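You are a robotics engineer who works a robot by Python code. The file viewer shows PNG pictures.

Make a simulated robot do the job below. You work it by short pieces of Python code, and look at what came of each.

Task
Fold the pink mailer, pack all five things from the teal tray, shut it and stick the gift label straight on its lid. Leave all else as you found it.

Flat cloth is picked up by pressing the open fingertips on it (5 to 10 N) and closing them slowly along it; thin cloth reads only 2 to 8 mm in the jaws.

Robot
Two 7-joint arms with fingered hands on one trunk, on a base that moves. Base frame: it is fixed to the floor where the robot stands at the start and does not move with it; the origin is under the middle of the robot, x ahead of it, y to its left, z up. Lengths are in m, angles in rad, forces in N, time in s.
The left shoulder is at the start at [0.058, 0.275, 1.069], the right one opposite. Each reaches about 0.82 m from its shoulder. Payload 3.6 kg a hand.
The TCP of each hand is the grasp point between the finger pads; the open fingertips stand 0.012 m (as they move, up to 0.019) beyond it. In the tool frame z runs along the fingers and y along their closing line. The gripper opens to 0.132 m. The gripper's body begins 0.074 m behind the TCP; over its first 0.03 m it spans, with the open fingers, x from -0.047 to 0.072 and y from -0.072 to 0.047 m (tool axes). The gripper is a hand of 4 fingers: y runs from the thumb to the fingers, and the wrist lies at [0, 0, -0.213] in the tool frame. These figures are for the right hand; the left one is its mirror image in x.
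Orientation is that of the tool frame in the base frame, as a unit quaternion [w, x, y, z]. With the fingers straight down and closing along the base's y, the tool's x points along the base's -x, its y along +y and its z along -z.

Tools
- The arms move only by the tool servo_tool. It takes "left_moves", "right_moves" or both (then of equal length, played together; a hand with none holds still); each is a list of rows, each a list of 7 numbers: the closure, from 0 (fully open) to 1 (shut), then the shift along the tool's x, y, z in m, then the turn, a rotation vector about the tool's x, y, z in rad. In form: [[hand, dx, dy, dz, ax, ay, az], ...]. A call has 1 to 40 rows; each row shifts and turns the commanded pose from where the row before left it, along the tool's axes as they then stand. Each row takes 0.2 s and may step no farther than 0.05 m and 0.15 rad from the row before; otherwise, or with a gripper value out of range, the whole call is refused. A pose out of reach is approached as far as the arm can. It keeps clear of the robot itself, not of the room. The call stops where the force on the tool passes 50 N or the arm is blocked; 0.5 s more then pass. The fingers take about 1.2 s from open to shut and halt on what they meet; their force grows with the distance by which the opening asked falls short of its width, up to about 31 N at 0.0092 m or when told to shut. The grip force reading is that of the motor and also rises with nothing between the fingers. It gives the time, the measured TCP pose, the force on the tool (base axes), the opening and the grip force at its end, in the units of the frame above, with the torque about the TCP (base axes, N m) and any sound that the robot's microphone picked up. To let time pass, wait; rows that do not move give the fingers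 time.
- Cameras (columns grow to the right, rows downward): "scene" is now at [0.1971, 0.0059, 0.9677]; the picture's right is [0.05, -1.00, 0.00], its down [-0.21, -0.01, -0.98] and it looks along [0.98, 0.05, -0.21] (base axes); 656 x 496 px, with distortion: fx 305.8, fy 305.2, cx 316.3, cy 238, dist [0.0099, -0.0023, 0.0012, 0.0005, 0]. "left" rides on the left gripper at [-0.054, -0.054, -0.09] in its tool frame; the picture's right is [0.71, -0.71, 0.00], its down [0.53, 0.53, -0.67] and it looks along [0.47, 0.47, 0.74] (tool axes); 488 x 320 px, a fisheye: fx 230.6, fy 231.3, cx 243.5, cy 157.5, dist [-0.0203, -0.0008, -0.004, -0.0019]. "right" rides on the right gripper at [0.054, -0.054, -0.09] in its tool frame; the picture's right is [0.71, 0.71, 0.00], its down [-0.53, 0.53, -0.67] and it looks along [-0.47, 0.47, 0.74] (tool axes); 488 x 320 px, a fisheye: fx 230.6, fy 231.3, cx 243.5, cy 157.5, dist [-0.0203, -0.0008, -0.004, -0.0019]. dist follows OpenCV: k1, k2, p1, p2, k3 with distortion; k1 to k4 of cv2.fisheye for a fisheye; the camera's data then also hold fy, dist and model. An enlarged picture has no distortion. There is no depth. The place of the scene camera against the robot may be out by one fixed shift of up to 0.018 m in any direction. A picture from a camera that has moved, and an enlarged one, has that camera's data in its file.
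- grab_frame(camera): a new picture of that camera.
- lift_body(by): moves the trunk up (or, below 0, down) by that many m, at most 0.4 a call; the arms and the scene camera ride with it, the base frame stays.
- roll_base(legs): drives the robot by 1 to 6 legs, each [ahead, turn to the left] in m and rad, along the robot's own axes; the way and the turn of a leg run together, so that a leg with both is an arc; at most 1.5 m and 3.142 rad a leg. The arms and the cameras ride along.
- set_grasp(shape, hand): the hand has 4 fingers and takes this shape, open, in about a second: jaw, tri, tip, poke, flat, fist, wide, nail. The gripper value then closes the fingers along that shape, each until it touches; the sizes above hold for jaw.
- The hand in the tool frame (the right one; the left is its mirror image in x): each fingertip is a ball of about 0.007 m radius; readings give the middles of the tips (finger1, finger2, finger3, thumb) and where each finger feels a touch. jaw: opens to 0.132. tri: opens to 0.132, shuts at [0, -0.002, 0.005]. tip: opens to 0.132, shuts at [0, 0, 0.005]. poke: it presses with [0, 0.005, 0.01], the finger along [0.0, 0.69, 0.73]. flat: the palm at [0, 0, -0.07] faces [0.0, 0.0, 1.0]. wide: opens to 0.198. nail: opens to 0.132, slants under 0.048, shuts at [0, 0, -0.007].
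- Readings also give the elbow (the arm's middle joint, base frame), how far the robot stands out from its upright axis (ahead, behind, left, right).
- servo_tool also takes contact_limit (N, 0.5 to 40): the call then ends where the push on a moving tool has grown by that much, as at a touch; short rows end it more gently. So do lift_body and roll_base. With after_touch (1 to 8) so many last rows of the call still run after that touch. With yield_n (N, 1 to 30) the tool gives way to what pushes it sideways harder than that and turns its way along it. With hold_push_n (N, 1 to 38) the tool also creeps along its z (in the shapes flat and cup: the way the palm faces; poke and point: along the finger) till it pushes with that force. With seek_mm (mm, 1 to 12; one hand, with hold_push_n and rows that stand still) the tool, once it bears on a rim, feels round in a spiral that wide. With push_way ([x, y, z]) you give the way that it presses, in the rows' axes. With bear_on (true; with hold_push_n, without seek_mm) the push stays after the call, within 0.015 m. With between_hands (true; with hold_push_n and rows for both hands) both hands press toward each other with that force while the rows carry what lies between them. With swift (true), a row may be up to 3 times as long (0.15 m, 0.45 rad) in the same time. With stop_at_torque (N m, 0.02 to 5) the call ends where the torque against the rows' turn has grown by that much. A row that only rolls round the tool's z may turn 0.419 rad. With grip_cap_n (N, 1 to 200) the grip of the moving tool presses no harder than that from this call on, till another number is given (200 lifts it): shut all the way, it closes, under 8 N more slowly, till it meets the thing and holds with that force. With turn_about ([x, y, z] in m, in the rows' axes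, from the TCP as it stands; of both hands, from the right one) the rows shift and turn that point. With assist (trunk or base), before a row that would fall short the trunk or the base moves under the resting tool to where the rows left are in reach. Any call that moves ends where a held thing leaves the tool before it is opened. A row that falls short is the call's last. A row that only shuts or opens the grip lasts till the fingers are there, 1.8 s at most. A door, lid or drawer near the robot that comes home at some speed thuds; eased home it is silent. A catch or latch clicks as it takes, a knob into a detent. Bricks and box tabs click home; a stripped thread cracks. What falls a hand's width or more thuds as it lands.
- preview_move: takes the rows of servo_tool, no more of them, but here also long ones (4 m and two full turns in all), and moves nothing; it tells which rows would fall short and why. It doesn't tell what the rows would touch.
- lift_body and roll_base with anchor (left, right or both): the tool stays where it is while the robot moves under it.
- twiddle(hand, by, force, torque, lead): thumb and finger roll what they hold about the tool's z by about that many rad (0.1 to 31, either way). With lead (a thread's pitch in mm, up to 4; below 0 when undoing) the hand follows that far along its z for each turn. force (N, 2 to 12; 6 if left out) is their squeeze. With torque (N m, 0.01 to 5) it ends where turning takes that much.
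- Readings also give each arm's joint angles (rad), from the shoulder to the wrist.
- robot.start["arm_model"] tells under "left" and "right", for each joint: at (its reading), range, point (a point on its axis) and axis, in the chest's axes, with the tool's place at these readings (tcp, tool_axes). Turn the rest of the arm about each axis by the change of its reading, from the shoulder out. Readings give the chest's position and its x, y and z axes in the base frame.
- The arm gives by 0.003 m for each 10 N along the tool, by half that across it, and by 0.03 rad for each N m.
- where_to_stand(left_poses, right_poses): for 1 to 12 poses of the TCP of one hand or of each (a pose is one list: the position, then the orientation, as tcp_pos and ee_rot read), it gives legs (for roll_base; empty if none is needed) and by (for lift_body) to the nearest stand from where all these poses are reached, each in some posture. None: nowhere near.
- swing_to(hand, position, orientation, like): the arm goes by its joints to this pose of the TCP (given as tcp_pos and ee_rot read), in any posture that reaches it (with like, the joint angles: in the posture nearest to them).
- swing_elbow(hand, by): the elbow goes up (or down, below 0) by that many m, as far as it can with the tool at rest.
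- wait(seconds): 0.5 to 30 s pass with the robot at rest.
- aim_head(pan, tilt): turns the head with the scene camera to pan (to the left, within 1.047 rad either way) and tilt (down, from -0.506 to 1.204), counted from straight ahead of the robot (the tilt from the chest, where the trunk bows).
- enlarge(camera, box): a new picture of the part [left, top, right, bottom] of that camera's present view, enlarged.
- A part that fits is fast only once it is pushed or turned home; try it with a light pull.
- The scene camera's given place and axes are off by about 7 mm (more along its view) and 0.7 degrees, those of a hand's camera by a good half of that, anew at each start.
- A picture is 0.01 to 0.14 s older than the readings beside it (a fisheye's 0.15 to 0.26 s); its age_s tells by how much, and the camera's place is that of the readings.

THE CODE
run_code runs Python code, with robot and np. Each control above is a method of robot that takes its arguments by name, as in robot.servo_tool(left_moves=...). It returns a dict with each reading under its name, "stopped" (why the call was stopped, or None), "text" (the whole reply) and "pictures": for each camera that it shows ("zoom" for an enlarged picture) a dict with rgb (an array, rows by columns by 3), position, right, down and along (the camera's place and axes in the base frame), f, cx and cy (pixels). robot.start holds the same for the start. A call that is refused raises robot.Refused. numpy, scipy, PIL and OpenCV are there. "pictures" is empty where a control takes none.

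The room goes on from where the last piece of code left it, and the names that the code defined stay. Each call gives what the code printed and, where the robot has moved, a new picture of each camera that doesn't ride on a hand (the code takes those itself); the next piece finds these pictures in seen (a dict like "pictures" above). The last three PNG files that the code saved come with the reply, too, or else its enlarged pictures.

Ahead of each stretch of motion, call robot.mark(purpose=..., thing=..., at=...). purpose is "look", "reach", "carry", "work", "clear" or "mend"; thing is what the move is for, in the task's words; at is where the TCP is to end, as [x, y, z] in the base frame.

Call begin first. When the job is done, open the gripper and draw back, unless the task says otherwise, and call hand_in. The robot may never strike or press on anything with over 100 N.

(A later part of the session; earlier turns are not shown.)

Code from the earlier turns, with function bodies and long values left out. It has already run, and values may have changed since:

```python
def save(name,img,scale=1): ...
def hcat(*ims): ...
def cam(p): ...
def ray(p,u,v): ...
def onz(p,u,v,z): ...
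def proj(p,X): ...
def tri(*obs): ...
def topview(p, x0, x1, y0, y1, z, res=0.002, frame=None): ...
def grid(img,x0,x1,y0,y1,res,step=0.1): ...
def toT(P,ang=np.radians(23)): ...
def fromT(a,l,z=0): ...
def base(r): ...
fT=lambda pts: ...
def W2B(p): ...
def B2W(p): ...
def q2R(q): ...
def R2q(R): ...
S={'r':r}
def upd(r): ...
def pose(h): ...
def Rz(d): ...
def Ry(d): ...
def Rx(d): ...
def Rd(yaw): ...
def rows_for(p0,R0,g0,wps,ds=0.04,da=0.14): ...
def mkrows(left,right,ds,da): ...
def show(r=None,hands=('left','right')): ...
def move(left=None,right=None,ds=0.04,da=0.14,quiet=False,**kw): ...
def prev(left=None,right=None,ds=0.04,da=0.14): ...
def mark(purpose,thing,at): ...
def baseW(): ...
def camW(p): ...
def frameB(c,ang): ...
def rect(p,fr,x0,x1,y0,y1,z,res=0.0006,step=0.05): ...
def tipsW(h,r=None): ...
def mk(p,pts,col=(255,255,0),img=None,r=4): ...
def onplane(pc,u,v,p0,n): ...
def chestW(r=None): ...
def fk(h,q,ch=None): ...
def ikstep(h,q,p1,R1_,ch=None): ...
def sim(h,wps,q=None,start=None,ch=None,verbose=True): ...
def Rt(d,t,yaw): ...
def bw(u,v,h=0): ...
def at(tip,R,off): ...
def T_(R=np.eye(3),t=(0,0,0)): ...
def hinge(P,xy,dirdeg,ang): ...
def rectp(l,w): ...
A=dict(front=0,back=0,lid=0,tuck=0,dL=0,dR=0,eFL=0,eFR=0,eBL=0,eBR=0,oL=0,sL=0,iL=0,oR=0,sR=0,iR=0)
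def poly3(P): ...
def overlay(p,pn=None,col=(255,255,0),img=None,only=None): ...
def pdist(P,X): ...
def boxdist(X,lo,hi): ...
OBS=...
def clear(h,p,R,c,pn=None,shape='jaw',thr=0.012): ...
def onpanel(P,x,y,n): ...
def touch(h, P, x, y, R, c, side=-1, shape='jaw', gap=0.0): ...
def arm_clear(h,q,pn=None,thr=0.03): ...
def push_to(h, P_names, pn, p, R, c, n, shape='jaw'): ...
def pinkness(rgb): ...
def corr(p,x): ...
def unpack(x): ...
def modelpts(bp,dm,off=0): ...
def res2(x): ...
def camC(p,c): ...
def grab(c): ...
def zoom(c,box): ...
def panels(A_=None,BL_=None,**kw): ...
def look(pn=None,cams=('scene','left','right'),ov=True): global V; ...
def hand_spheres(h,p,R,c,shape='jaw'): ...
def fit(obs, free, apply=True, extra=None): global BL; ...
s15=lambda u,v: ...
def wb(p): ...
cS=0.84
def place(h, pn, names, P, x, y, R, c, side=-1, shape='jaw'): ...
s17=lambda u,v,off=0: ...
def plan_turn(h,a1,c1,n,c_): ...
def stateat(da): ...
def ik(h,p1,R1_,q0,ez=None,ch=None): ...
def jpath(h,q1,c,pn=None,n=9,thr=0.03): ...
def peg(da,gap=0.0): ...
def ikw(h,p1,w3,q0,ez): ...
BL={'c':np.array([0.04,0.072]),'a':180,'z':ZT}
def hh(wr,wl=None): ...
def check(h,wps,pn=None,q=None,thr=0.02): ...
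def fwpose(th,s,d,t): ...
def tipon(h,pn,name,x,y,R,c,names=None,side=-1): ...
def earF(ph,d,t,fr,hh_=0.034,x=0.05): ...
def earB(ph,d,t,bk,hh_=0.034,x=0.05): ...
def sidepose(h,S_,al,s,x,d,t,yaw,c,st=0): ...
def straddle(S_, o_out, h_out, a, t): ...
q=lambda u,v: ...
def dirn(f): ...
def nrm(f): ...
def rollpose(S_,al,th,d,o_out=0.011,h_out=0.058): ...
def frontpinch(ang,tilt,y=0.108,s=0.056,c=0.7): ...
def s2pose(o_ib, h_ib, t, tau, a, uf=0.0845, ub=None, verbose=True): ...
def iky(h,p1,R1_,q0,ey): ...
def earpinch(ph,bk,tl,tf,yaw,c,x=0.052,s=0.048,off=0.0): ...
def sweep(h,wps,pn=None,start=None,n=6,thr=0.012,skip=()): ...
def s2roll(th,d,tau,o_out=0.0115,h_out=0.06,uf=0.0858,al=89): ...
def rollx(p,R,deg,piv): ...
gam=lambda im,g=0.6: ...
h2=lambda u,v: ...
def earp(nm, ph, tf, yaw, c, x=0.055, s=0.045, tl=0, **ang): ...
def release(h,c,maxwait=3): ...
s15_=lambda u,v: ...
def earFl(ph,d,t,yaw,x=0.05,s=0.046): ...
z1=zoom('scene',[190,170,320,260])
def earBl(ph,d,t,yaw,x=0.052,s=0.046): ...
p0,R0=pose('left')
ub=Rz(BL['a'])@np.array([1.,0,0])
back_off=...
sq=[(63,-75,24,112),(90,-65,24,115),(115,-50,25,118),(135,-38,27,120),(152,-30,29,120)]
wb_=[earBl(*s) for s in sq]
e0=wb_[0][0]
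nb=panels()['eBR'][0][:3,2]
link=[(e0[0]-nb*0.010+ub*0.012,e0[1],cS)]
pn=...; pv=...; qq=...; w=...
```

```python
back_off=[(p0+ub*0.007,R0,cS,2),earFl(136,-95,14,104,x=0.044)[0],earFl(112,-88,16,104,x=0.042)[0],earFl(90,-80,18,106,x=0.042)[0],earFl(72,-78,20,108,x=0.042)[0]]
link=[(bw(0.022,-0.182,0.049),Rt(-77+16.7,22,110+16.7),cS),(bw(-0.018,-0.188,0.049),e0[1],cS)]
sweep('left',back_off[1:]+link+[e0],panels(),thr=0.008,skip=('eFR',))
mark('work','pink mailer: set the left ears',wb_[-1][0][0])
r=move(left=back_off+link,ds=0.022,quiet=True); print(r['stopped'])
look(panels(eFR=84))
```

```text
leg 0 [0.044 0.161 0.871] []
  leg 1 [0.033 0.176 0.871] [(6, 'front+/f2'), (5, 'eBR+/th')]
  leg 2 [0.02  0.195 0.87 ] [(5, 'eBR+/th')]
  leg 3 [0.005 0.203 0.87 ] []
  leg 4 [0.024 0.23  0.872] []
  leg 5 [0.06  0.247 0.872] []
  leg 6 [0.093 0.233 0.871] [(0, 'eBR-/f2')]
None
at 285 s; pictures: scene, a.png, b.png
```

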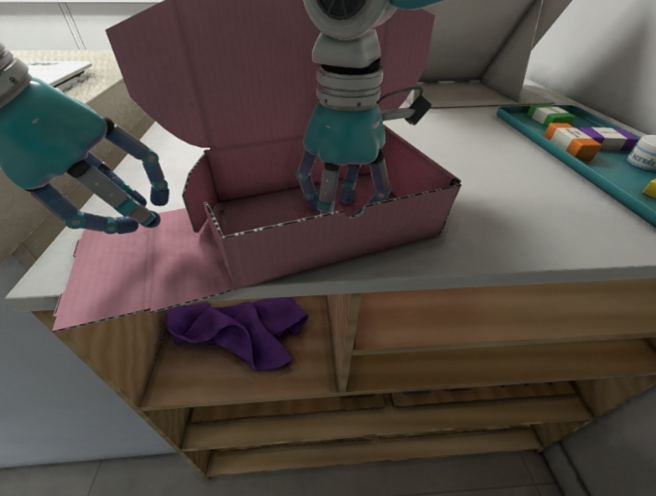

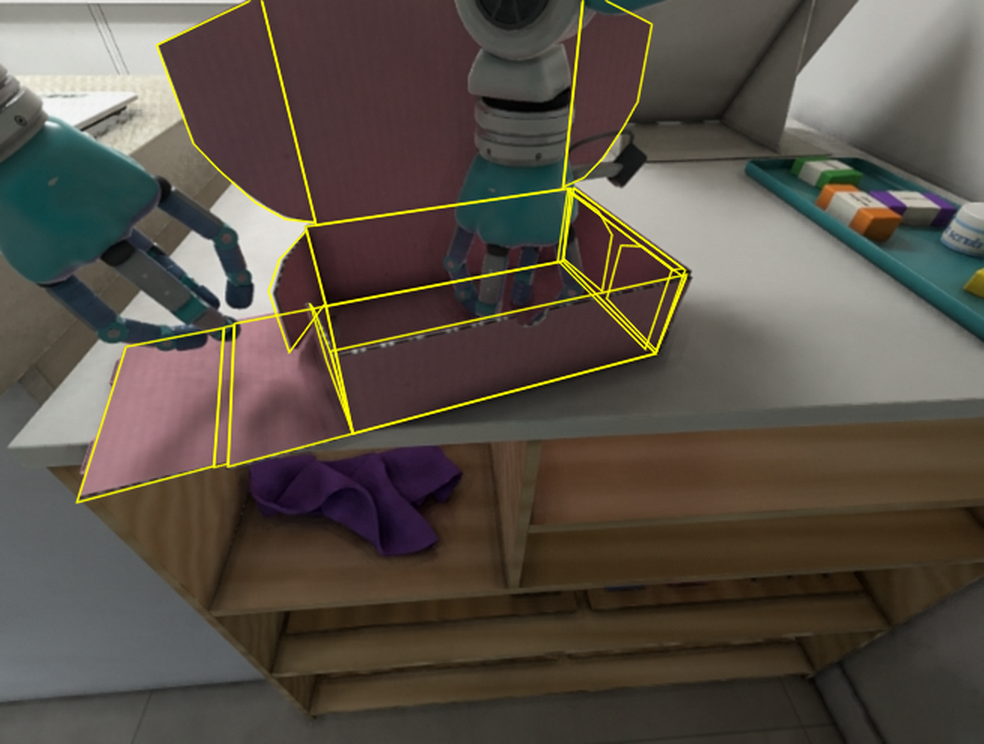

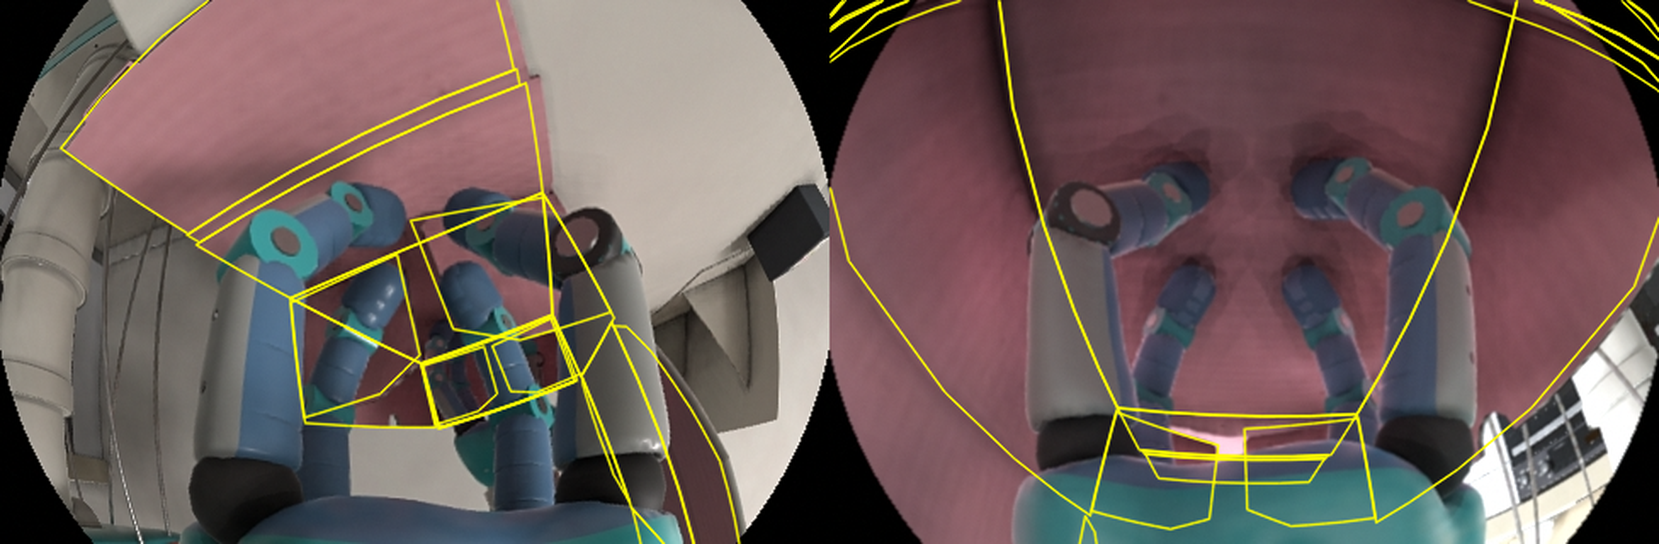

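```python
A.update(eFR=84,eBR=66)
fw=[w for w,_ in wb_]; fw[-1]=earBl(156,-28,30,120)[0]
bk=[earBl(130,-40,27,120)[0],earBl(110,-52,25,118)[0],earBl(90,-65,24,115)[0],earBl(72,-72,24,112)[0]]
r=move(left=fw,ds=0.025); show(r,('right',))
z1=zoom('right',[180,225,320,285]); save('c.png',gam(z1['rgb'],0.8),1.4)
if not r['stopped']:
    r=move(left=bk+[(bw(0.0,-0.185,0.052),bk[-1][1],cS)],ds=0.02,quiet=True); print(r['stopped'])
look(panels(eBR=84))
```

```text
t 286.7 stopped: None
left p [0.1081 0.1484 0.8707] z [ 0.5  -0.09 -0.86] y [-0.61 -0.74 -0.27] F [-0.2  0.1 -0.5] gap 0.0226 gf 0.0 elb [-0.05  0.44  1.13] q [ 1.24  0.55 -1.46  1.73 -2.4   1.23  2.43]
  > left_touch: [-, -, [0.0288, -0.0035, 0.0027], -]
  > right_touch: [[0.0264, 0.0017, 0.013], [0.0015, 0.026, 0.0142], [-0.027, 0.0013, 0.0118], -]
  > left joints allow a turn about the tool's z of: [2.443, -1.222]
  > stops so far: 1
t 286.7 stopped: None
right p [0.1034 0.0373 0.8357] z [ 0.  0. -1.] y [-0.9   0.44 -0.  ] F [-0.4 -2.2 22.5] gap 0.0385 gf 0.1 elb [-0.04 -0.19  1.14] q [ 1.35  0.34 -1.52  1.17 -1.67  1.25  1.56]
  > left_touch: [-, -, [0.0288, -0.0035, 0.0027], -]
  > right_touch: [[0.0264, 0.0017, 0.013], [0.0015, 0.026, 0.0142], [-0.027, 0.0013, 0.0118], -]
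  > left joints allow a turn about the tool's z of: [2.443, -1.222]
  > stops so far: 1
None
at 289 s; pictures: scene, c.png, a.png, b.png
```

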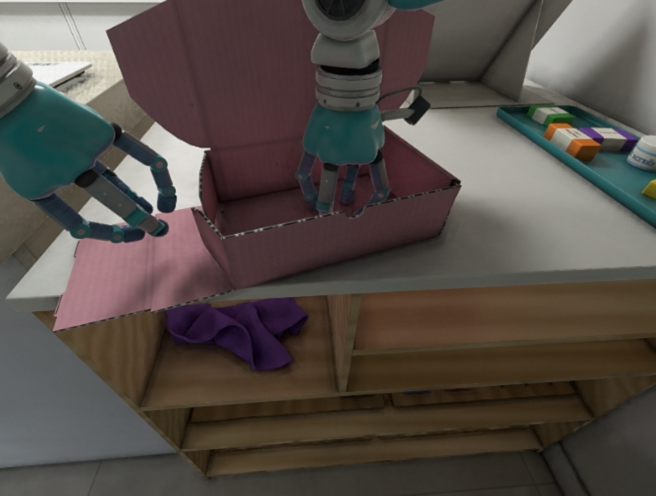

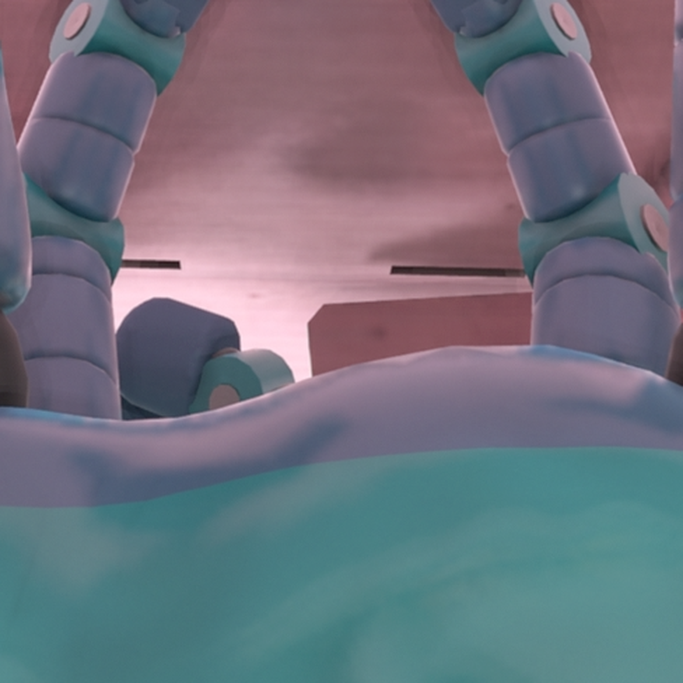

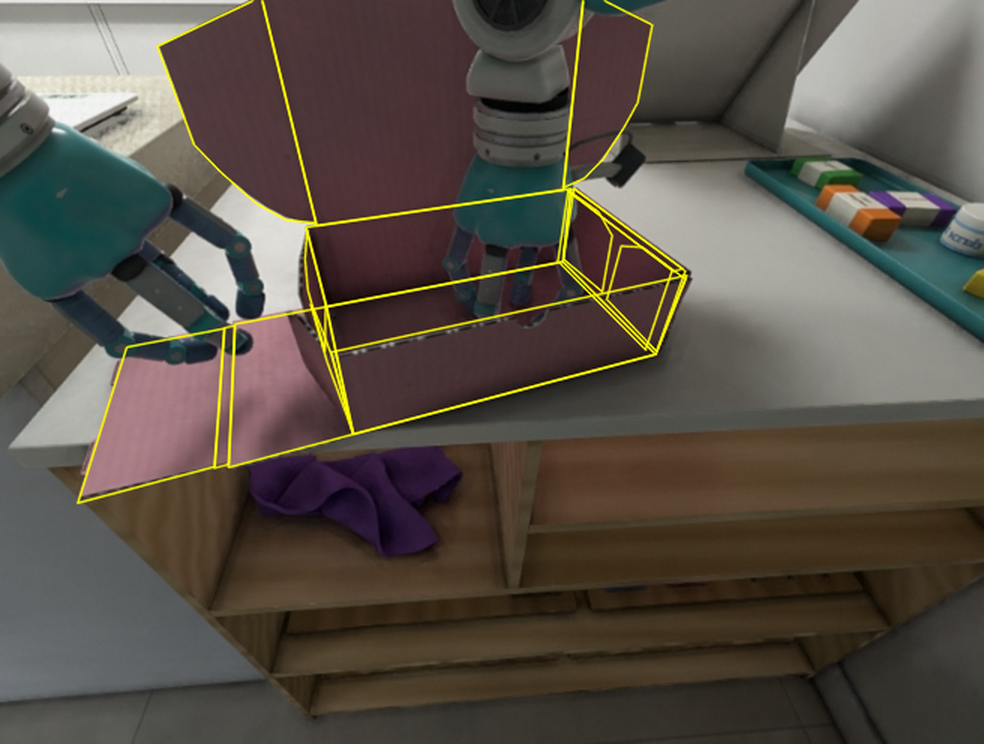

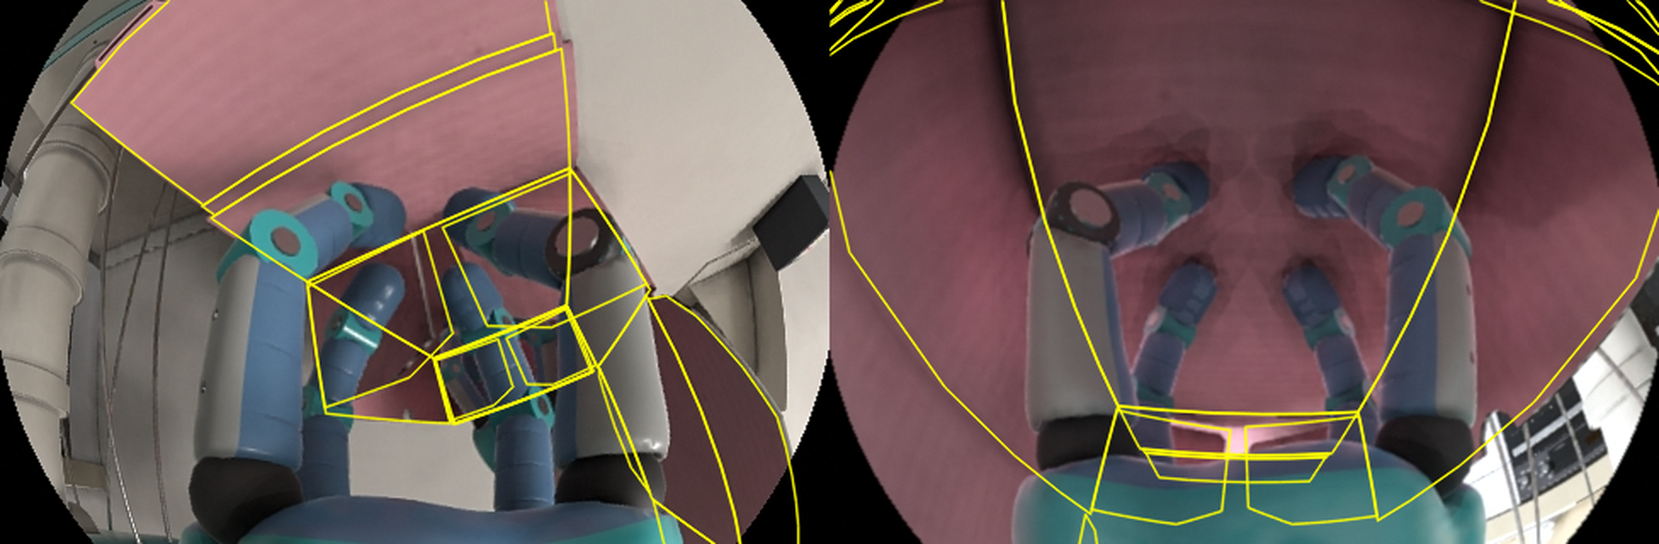

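```python
A.update(eFR=76,eBR=82,front=85,back=86)
print({k:(np.round(v[0],3),np.round(v[1],3)) for k,v in OBS.items()})
for uv in [(10,443),(120,440),(400,425),(600,415)]: print('table edge',onz(V['scene'],*s15_(*uv),0.820))
def sidep(al,s,u,d,t,yaw,c,st=0):
    ear=max(0,min(1,(al-33)/57))
    pn=panels(oR=al,sR=st,iR=st,eFR=A['eFR']+(90-A['eFR'])*ear,eBR=A['eBR']+(90-A['eBR'])*ear); R=Rt(d,t,yaw); nm='oR'; xx=s
    if s>0.083: nm='iR'; xx=s-0.083
    p=touch('left',pn[nm],xx,u,R,c)
    p=push_to('left',['oR','sR','iR'],pn,p,R,c,-pn[nm][0][:3,2])
    return (p,R,c),pn
sq=[(0,0.115,0.060,-40,66,140,cS),(14,0.112,0.060,-42,66,141,cS),(28,0.108,0.056,-48,66,143,cS),(42,0.095,0.035,-58,64,147,cS),(56,0.080,0.012,-68,60,150,cS),(72,0.066,0.0,-73,56,152,cS)]
ww=[sidep(*s) for s in sq]
e0=ww[0][0]
app=[(e0[0]+np.array([-0.035,0.005,0.085]),Rt(-48,45,135),cS),(e0[0]+np.array([-0.048,0.012,0.01]),e0[1],cS),(e0[0]+np.array([-0.006,0.0,-0.008]),e0[1],cS)]
sweep('left',app,thr=0.015); qq=check('left',app); pv=app[-1][:2]
for w,pn in ww:
    qq=sim('left',[w],q=qq,start=pv); pv=w[:2]
    print('    ',w[0].round(3),clear('left',*w,pn,thr=0.02),arm_clear('left',qq,pn))
pr=prev(left=app+[w for w,_ in ww])
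```

```text
{'table': (array([-0.001, -0.59 ,  0.   ]), array([0.75, 0.37, 0.82])), 'island': (array([0.  , 0.39, 0.  ]), array([0.7  , 2.   , 0.905])), 'tray': (array([ 0.04, -0.54,  0.8 ]), array([ 0.5  , -0.345,  0.85 ])), 'wall': (array([-2, -1,  0]), array([ 2.  , -0.61,  3.  ])), 'card': (array([ 0.5 , -0.53,  0.8 ]), array([ 0.7 , -0.08,  1.09])), 'disp': (array([ 0.52, -0.02,  0.8 ]), array([0.66, 0.12, 0.91])), 'shelf': (array([-0.75, -0.62,  1.41]), array([ 0.7 , -0.38,  1.8 ]))}
table edge [-0.0021  0.3708  0.82  ]
table edge [-0.0038  0.3022  0.82  ]
table edge [-0.0014  0.1223  0.82  ]
table edge [ 0.0002 -0.0144  0.82  ]
  leg 0 [-0.071  0.28   0.846] [(10, 'island/cam'), (10, 'iR+/f1tip')]
  leg 1 [-0.084  0.287  0.771] [(2, 'iR+/th')]
  leg 2 [-0.042  0.275  0.753] [(9, 'iR-/f3')]
left elbow [-0.27  0.65  1.08] wrist [-0.17  0.39  1.  ] min elbow y 0.59 err 0.000 [ 0.36  1.2  -1.11  2.38 -2.86  0.67  2.34]
      [-0.071  0.28   0.846] ['iR+/thtip 13'] [] Rf2/Lf3tip 224
left elbow [-0.44  0.58  0.97] wrist [-0.23  0.41  0.86] min elbow y 0.58 err 0.000 [-0.32  0.77 -0.64  2.01 -2.86  0.11  1.68]
      [-0.084  0.287  0.771] [] [] Rf2/Lf3tip 254
left elbow [-0.4   0.56  0.95] wrist [-0.19  0.4   0.84] min elbow y 0.56 err 0.000 [-0.17  0.71 -0.69  1.87 -2.83  0.11  1.69]
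      [-0.042  0.275  0.753] ['iR-/f3 9', 'table/thtip 19'] [] Rf2/Lf3tip 232
left elbow [-0.4   0.57  0.95] wrist [-0.19  0.4   0.85] min elbow y 0.57 err 0.000 [-0.16  0.72 -0.68  1.89 -2.83  0.14  1.7 ]
     [-0.036  0.275  0.761] ['iR-/f3 -0', 'table/thtip 13'] []
left elbow [-0.39  0.59  0.97] wrist [-0.18  0.41  0.88] min elbow y 0.59 err 0.000 [-0.15  0.81 -0.67  2.01 -2.76  0.2   1.75]
     [-0.038  0.278  0.795] ['iR-/f3 -0', 'table/thtip 14'] []
left elbow [-0.36  0.61  1.  ] wrist [-0.16  0.41  0.92] min elbow y 0.61 err 0.000 [-0.04  0.93 -0.72  2.1  -2.6   0.22  1.85]
     [-0.032  0.27   0.832] ['iR-/f3 0', 'table/thtip 10'] []
left elbow [-0.27  0.63  1.04] wrist [-0.11  0.41  0.95] min elbow y 0.62 err 0.000 [ 0.3   1.07 -0.95  2.07 -2.25  0.2   1.95]
     [-0.007  0.25   0.859] ['oR-/f2tip 18', 'sR-/f3tip 14', 'iR-/f3 -0', 'table/f1tip 19'] []
left elbow [-0.18  0.62  1.12] wrist [-0.05  0.4   0.98] min elbow y 0.62 err 0.000 [ 0.85  1.13 -1.44  1.97 -1.47  0.07  1.62]
     [0.022 0.228 0.874] ['oR-/f2tip 2', 'sR-/f3tip 1', 'iR-/f3 -0', 'table/cam 17'] ['island/arm 44']
left elbow [-0.16  0.59  1.1 ] wrist [0.01 0.38 0.99] min elbow y 0.59 err 0.000 [ 0.85  1.02 -1.28  1.79 -1.24  0.35  1.49]
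     [0.064 0.216 0.875] ['eFR-/f2tip 16', 'eBR-/f3tip 17', 'oR-/f2tip -0', 'sR-/f2 1', 'iR-/f2 3'] ['island/arm 45']
18 rows: every row is in reach
left fingertips at the last pose, as now bent (base frame): [[1.243, 0.143, 0.863], [1.234, 0.154, 0.883], [1.215, 0.138, 0.883], [1.224, 0.127, 0.862]]
at 289 s; pictures: scene
```

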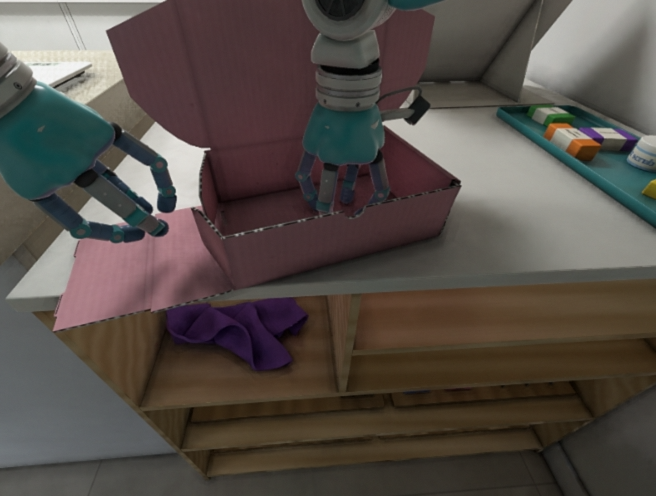

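```python
q0=np.array(S['r']['left_joint angles']); print(q0, B2W(S['r']['left_elbow']))
def trial(sq,app_yaw,ez,show_=True):
    ww=[sidep(*s) for s in sq]; e0=ww[0][0]
    app=[(e0[0]+np.array([-0.04,0.0,0.10]),Rt(sq[0][3],42,app_yaw),cS),(e0[0]+np.array([-0.05,0.006,0.012]),e0[1],cS),(e0[0]+np.array([-0.006,0.0,-0.008]),e0[1],cS)]
    qq,e=ik('left',*pose('left'),q0,ez=ez); print('start',qq.round(2),fk('left',qq)[2][3].round(2),'%.3f'%e)
    pv=None
    for w,pn in [(a,panels()) for a in app]+ww:
        qq=sim('left',[w],q=qq,start=pv,verbose=False); pv=w[:2]; P=fk('left',qq)
        print('  ',w[0].round(3),qq.round(2),'elb',P[2][3].round(2),'err %.3f'%np.linalg.norm(P[0]-w[0]),[c for c in clear('left',*w,pn,thr=0.02) if c[:2] not in('oR','sR')],arm_clear('left',qq,pn))
    return app,ww
sq=[(0,0.125,0.060,-70,62,150,cS),(14,0.12,0.060,-70,62,150,cS),(28,0.112,0.056,-70,62,150,cS),(42,0.095,0.035,-72,60,151,cS),(56,0.080,0.012,-73,57,152,cS),(72,0.066,0.0,-73,54,152,cS)]
for ez in(1.15,1.02):
    trial(sq,140,ez)
sq=[(0,0.125,0.060,-70,62,195,cS),(14,0.12,0.060,-70,62,195,cS),(28,0.112,0.056,-70,62,190,cS),(42,0.095,0.035,-72,60,180,cS),(56,0.080,0.012,-73,57,165,cS),(72,0.066,0.0,-73,54,152,cS)]
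_=trial(sq,165,1.02)
```

```text
[ 1.129  0.974 -1.415  1.99  -2.019  0.906  2.035] [-0.1069  0.5661  1.1545]
start [ 1.11  0.97 -1.39  1.99 -2.02  0.92  2.02] [-0.11  0.57  1.15] 0.000
   [-0.084  0.283  0.869] [ 0.69  1.36 -1.34  2.35 -2.23  0.45  2.18] elb [-0.24  0.66  1.15] err 0.000 [] []
   [-0.094  0.289  0.781] [ 0.65  1.2  -1.71  1.94 -2.21 -0.31  2.09] elb [-0.23  0.64  1.1 ] err 0.000 ['iR-/f3 16'] []
   [-0.05   0.283  0.761] [ 0.77  1.09 -1.79  1.76 -2.26 -0.37  2.24] elb [-0.19  0.62  1.09] err 0.000 ['iR-/f3 7'] []
   [-0.044  0.283  0.769] [ 0.79  1.1  -1.79  1.77 -2.26 -0.37  2.25] elb [-0.19  0.62  1.1 ] err 0.000 ['iR-/f3 0', 'table/f3 14'] []
   [-0.044  0.283  0.806] [ 0.83  1.19 -1.77  1.9  -2.23 -0.31  2.26] elb [-0.19  0.63  1.12] err 0.000 ['iR-/f3 0', 'table/th 19'] []
   [-0.037  0.272  0.841] [ 0.88  1.24 -1.73  2.   -2.19 -0.23  2.26] elb [-0.19  0.63  1.14] err 0.000 ['iR-/f3 -0', 'table/th 15'] []
   [-0.009  0.251  0.863] [ 1.07  1.19 -1.82  1.99 -2.18 -0.18  2.42] elb [-0.16  0.62  1.17] err 0.000 ['iR-/f3 -0', 'island/body 15'] ['island/arm 47']
   [0.045 0.237 0.875] [ 1.35  1.06 -2.03  1.85 -2.2  -0.25  2.67] elb [-0.11  0.57  1.21] err 0.000 ['iR-/f2 0', 'island/cam 11'] ['island/arm 41']
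   [0.064 0.216 0.876] [ 1.42  0.97 -2.06  1.8  -2.18 -0.21  2.74] elb [-0.09  0.55  1.21] err 0.000 ['eFR-/f2tip 16', 'eBR-/f3tip 17', 'iR-/f2 2'] []
start [ 0.63  0.73 -0.76  1.97 -2.19  1.38  1.73] [-0.17  0.54  1.02] 0.000
   [-0.084  0.283  0.869] [ 0.05  1.01 -0.51  2.32 -2.02  0.96  1.7 ] elb [-0.33  0.63  1.02] err 0.000 [] []
   [-0.094  0.289  0.781] [-0.17  0.86 -0.53  1.91 -1.39  0.62  0.9 ] elb [-0.39  0.6   0.98] err 0.000 ['iR-/f3 16'] []
   [-0.05   0.283  0.761] [-0.04  0.78 -0.55  1.74 -1.37  0.67  0.86] elb [-0.36  0.58  0.96] err 0.000 ['iR-/f3 7'] []
   [-0.044  0.283  0.769] [-0.02  0.79 -0.55  1.76 -1.37  0.67  0.89] elb [-0.35  0.58  0.97] err 0.000 ['iR-/f3 0', 'table/f3 14'] []
   [-0.044  0.283  0.806] [-0.01  0.87 -0.55  1.88 -1.41  0.64  1.03] elb [-0.35  0.6   0.99] err 0.000 ['iR-/f3 0', 'table/th 19'] []
   [-0.037  0.272  0.841] [ 0.04  0.92 -0.56  1.98 -1.49  0.62  1.21] elb [-0.33  0.61  1.  ] err 0.000 ['iR-/f3 -0', 'table/th 15'] []
   [-0.009  0.251  0.863] [ 0.19  0.91 -0.61  1.97 -1.58  0.68  1.44] elb [-0.29  0.61  1.  ] err 0.000 ['iR-/f3 -0', 'island/body 15'] ['island/arm 47']
   [0.045 0.237 0.875] [ 0.39  0.84 -0.65  1.83 -1.59  0.77  1.54] elb [-0.24  0.59  1.01] err 0.000 ['iR-/f2 0', 'island/cam 11'] ['island/arm 41']
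   [0.064 0.216 0.876] [ 0.49  0.8  -0.7   1.79 -1.68  0.8   1.65] elb [-0.21  0.57  1.01] err 0.000 ['eFR-/f2tip 16', 'eBR-/f3tip 17', 'iR-/f2 2'] []
start [ 0.63  0.73 -0.76  1.97 -2.19  1.38  1.73] [-0.17  0.54  1.02] 0.000
   [-0.073  0.289  0.857] [ 0.01  0.91 -0.43  2.26 -2.    1.04  2.03] elb [-0.34  0.61  1.  ] err 0.000 ['iR+/thtip 18'] []
   [-0.083  0.295  0.769] [-0.2   0.71 -0.38  1.84 -1.48  0.8   1.66] elb [-0.41  0.57  0.96] err 0.000 [] []
   [-0.039  0.289  0.749] [-0.07  0.64 -0.4   1.66 -1.46  0.83  1.61] elb [-0.36  0.55  0.94] err 0.000 ['iR-/f2 7', 'table/f3 -1'] []
   [-0.033  0.289  0.757] [-0.05  0.65 -0.4   1.67 -1.47  0.83  1.64] elb [-0.36  0.55  0.94] err 0.000 ['iR-/f2 -0', 'table/f3 -7', 'island/body 20'] []
   [-0.033  0.291  0.797] [-0.06  0.72 -0.38  1.81 -1.5   0.82  1.79] elb [-0.36  0.57  0.96] err 0.000 ['iR-/f2 -0', 'table/f3 -6', 'island/body 20'] []
   [-0.025  0.281  0.832] [-0.02  0.76 -0.38  1.91 -1.55  0.82  1.85] elb [-0.35  0.58  0.96] err 0.000 ['iR-/f2 -0', 'table/f3tip 6', 'island/body 16'] ['island/arm 48']
   [0.006 0.262 0.855] [ 0.12  0.76 -0.42  1.89 -1.61  0.87  1.86] elb [-0.3   0.58  0.97] err 0.000 ['iR-/f2 0', 'table/th 9', 'island/body -5'] ['island/arm 32']
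   [0.041 0.24  0.871] [ 0.29  0.73 -0.48  1.83 -1.68  0.92  1.74] elb [-0.26  0.56  0.97] err 0.000 ['iR-/f2 -0', 'island/body 13'] ['island/arm 38']
   [0.064 0.216 0.876] [ 0.41  0.69 -0.55  1.78 -1.76  0.94  1.62] elb [-0.22  0.55  0.98] err 0.000 ['eFR-/f2tip 16', 'eBR-/f3tip 17', 'iR-/f2 2'] ['island/arm 48']
at 289 s; pictures: none, as the robot has not moved
```

```python
sq=[(0,0.125,0.060,-66,62,150,cS),(14,0.12,0.060,-66,62,150,cS),(28,0.110,0.057,-64,62,150,cS),(42,0.088,0.042,-62,59,152,cS),(56,0.070,0.026,-66,55,154,cS),(72,0.060,0.010,-71,52,153,cS),(88,0.056,0.0,-73.3,52,151.7,cS)]
app,ww=trial(sq,140,1.02)
```

```text
start [ 0.63  0.73 -0.76  1.97 -2.19  1.38  1.73] [-0.17  0.54  1.02] 0.000
   [-0.084  0.282  0.867] [ 0.03  1.01 -0.52  2.35 -2.11  0.94  1.74] elb [-0.33  0.63  1.02] err 0.000 [] []
   [-0.094  0.288  0.779] [-0.16  0.91 -0.61  1.94 -1.39  0.48  0.87] elb [-0.39  0.61  0.99] err 0.000 ['iR-/f3 18'] []
   [-0.05   0.282  0.759] [-0.04  0.82 -0.62  1.77 -1.36  0.53  0.83] elb [-0.36  0.59  0.97] err 0.000 ['iR-/f3 7'] []
   [-0.044  0.282  0.767] [-0.02  0.83 -0.62  1.79 -1.37  0.53  0.87] elb [-0.35  0.59  0.98] err 0.000 ['iR-/f3 0', 'table/f3 17'] []
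   [-0.044  0.283  0.805] [-0.    0.92 -0.63  1.92 -1.43  0.5   1.03] elb [-0.35  0.61  1.  ] err 0.000 ['iR-/f3 -0'] []
   [-0.037  0.27   0.838] [ 0.06  0.99 -0.68  2.03 -1.63  0.42  1.3 ] elb [-0.33  0.62  1.01] err 0.000 ['iR-/f3 0', 'table/th 16'] []
   [-0.014  0.244  0.856] [ 0.16  0.93 -0.68  2.08 -1.98  0.53  1.72] elb [-0.3   0.61  1.  ] err 0.000 ['iR-/f3 -0', 'table/thtip 17'] []
   [0.032 0.23  0.867] [ 0.35  0.87 -0.7   1.95 -1.87  0.68  1.77] elb [-0.25  0.59  1.01] err 0.000 ['iR-/f2 0', 'table/cam 20'] ['island/arm 48']
   [0.054 0.212 0.871] [ 0.48  0.81 -0.74  1.84 -1.79  0.78  1.77] elb [-0.21  0.57  1.01] err 0.000 ['eFR-/f2tip 12', 'eBR-/f3tip 15', 'iR-/f2 2'] []
   [0.045 0.192 0.872] [ 0.5   0.78 -0.76  1.86 -1.82  0.8   1.8 ] elb [-0.2   0.56  1.01] err 0.000 ['eFR-/f2tip 1', 'eBR-/f3tip 4', 'iR-/f3 10'] []
at 289 s; pictures: none, as the robot has not moved
```

```python
mark('reach','pink mailer: left side flap',app[-1][0])
r=upd(robot.swing_elbow(hand='left',by=-0.135)); show(r,('left',))
sweep('left',app,thr=0.015)
pr=prev(left=app+[w for w,_ in ww[1:]])
if 'every row is in reach' in pr['text'] and not r['stopped']:
    r=move(left=app); 
    if not r['stopped']:
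        mark('work','pink mailer: raise the left side wall',ww[-1][0][0])
        r=move(left=[w for w,_ in ww[1:3]],ds=0.025); show(r,('right',))
look(panels(oR=28))
```

```text
t 290.8 stopped: None
left p [0.0438 0.2365 0.875 ] z [ 0.22 -0.34 -0.91] y [-0.79 -0.62  0.04] F [ 0.1 -0.2  0.3] gap 0.0221 gf 0.1 elb [-0.17  0.54  1.02] q [ 0.64  0.73 -0.76  1.97 -2.19  1.38  1.73]
  > right_touch: [[0.0255, 0.0003, 0.013], [0.0003, 0.0264, 0.0128], -, -]
  > stops so far: 1
  leg 0 [-0.084  0.282  0.867] [(11, 'island/cam')]
  leg 1 [-0.094  0.288  0.779] []
  leg 2 [-0.05   0.282  0.759] [(1, 'iR-/f3')]
17 rows: every row is in reach
left fingertips at the last pose, as now bent (base frame): [[1.251, 0.172, 0.859], [1.242, 0.184, 0.878], [1.223, 0.168, 0.878], [1.233, 0.156, 0.858]]
t 293.0 stopped: None
left p [-0.0507  0.2839  0.7583] z [ 0.36 -0.8  -0.47] y [-0.62 -0.59  0.52] F [-0.3  0.3 -0.3] gap 0.0221 gf 0.0 elb [-0.36  0.59  0.97] q [-0.06  0.79 -0.58  1.78 -1.4   0.56  0.85]
  > right_touch: [[0.0259, 0.0002, 0.0129], [-0.0002, 0.0258, 0.0127], -, -]
  > left joints allow a turn about the tool's z of: [3.84, -4.189]
  > stops so far: 1
t 294.2 stopped: None
left p [-0.0361  0.2698  0.8386] z [ 0.39 -0.8  -0.46] y [-0.64 -0.6   0.49] F [-0.2 -0.1 -0.3] gap 0.0219 gf 0.0 elb [-0.34  0.62  1.  ] q [ 0.01  0.94 -0.6   2.04 -1.64  0.49  1.28]
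  > left_touch: [-, -, [0.0496, 0.0046, -0.0313], -]
  > right_touch: [[0.0259, 0.0001, 0.0136], [0.0001, 0.0253, 0.0135], -, -]
  > left joints allow a turn about the tool's z of: [4.189, -1.745]
  > stops so far: 1
t 294.2 stopped: None
right p [0.1023 0.0386 0.8353] z [ 0.  0. -1.] y [-0.9   0.44 -0.  ] F [ 2.   0.3 21.3] gap 0.0398 gf 0.1 elb [-0.05 -0.19  1.14] q [ 1.35  0.34 -1.52  1.16 -1.67  1.25  1.56]
  > left_touch: [-, -, [0.0496, 0.0046, -0.0313], -]
  > right_touch: [[0.0259, 0.0001, 0.0136], [0.0001, 0.0253, 0.0135], -, -]
  > left joints allow a turn about the tool's z of: [4.189, -1.745]
  > stops so far: 1
at 294 s; pictures: scene, a.png, b.png
```

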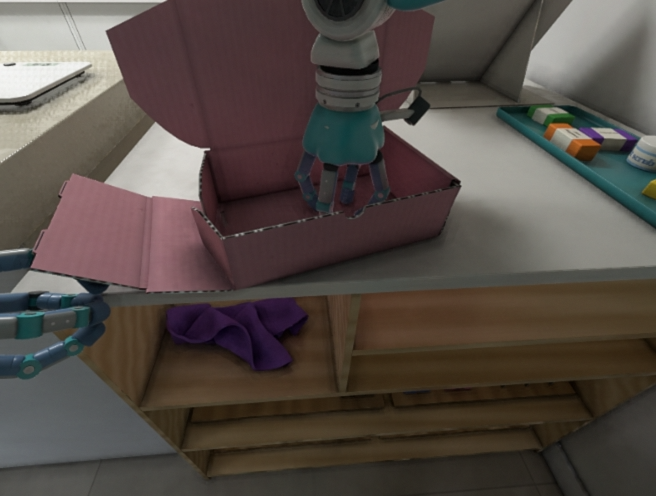

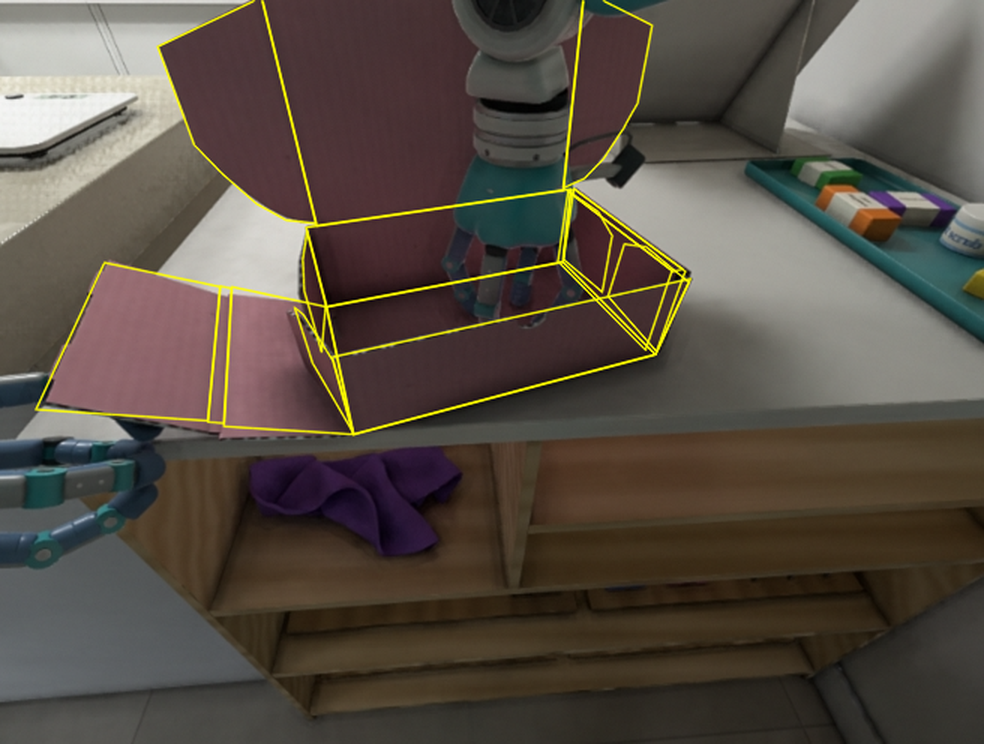

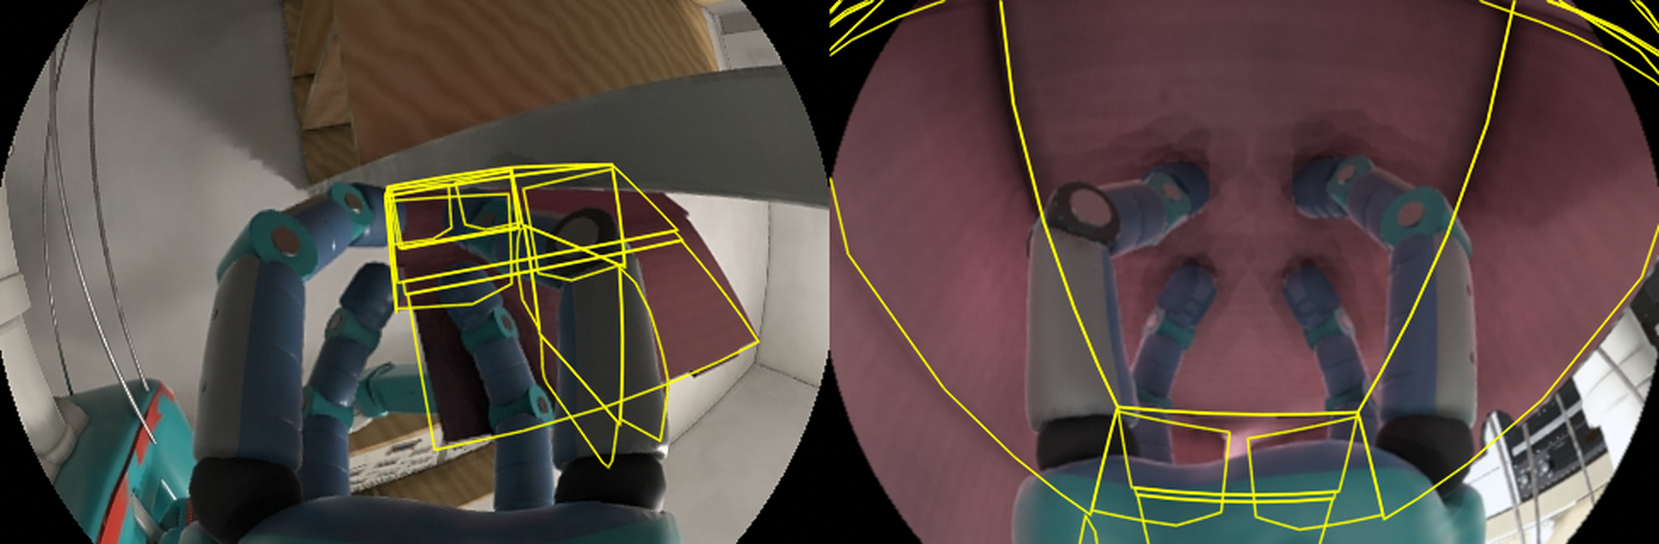

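```python
r=move(left=[w for w,_ in ww[3:6]],ds=0.022); show(r,('right',))
look(panels(oR=72,eFR=86,eBR=88))
```

```text
t 296.1 stopped: None
left p [0.0537 0.218  0.8702] z [ 0.25 -0.74 -0.63] y [-0.54 -0.64  0.54] F [-3.6 12.  -1.6] gap 0.0222 gf 0.1 elb [-0.22  0.56  1.  ] q [ 0.44  0.76 -0.65  1.84 -1.82  0.88  1.74]
  > left_touch: [[-0.0236, 0.004, 0.0129], [-0.0036, 0.02, 0.0134], -, -]
  > right_touch: [[0.029, 0.0017, 0.0133], [-0.0021, 0.0273, 0.0132], [-0.0242, 0.0034, 0.0131], -]
  > left joints allow a turn about the tool's z of: [4.887, -1.745]
  > stops so far: 1
t 296.1 stopped: None
right p [0.1039 0.0328 0.8362] z [ 0.   -0.01 -1.  ] y [-0.9   0.44 -0.01] F [ 1.8 -6.4 23.7] gap 0.041 gf 0.0 elb [-0.05 -0.19  1.14] q [ 1.36  0.34 -1.52  1.16 -1.67  1.26  1.56]
  > left_touch: [[-0.0236, 0.004, 0.0129], [-0.0036, 0.02, 0.0134], -, -]
  > right_touch: [[0.029, 0.0017, 0.0133], [-0.0021, 0.0273, 0.0132], [-0.0242, 0.0034, 0.0131], -]
  > left joints allow a turn about the tool's z of: [4.887, -1.745]
  > stops so far: 1
at 296 s; pictures: scene, a.png, b.png
```

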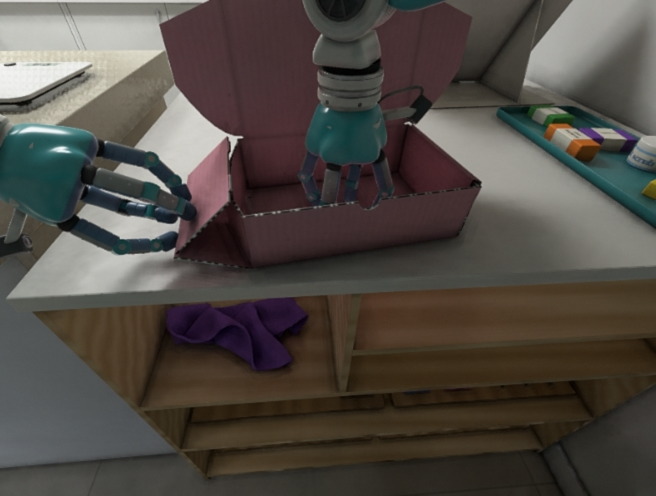

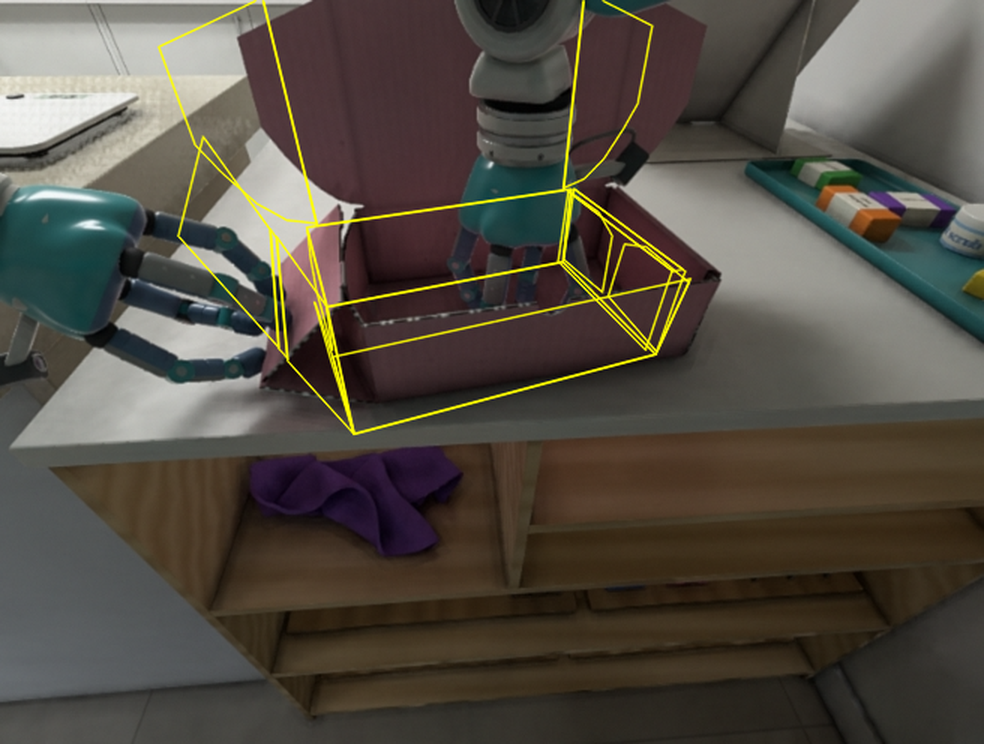

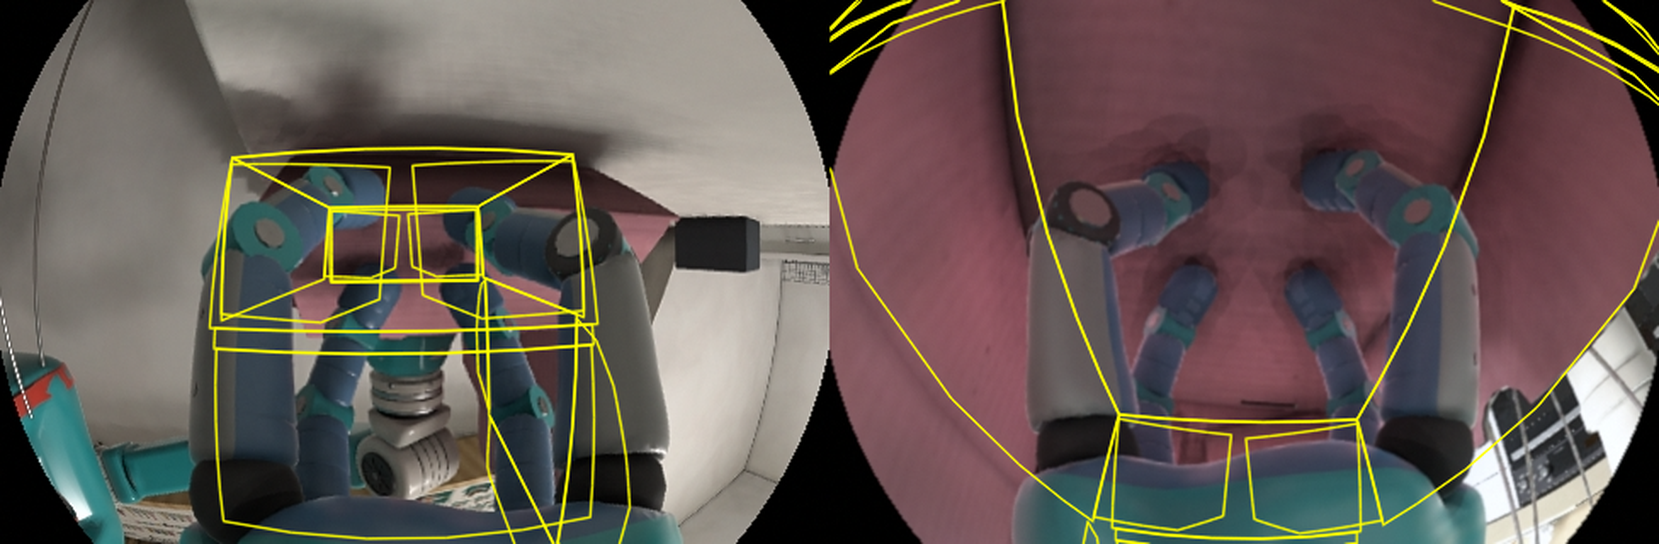

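```python
z1=zoom('scene',[160,120,290,290]); save('a.png',gam(z1['rgb'],0.55),1.8)
z2=zoom('scene',[140,80,510,300]); save('b.png',gam(z2['rgb'],0.7),2)
z3=zoom('right',[190,225,340,285]); save('c.png',gam(z3['rgb'],0.6),1.5)
```

```text
at 296 s; pictures: a.png, b.png, c.png
```

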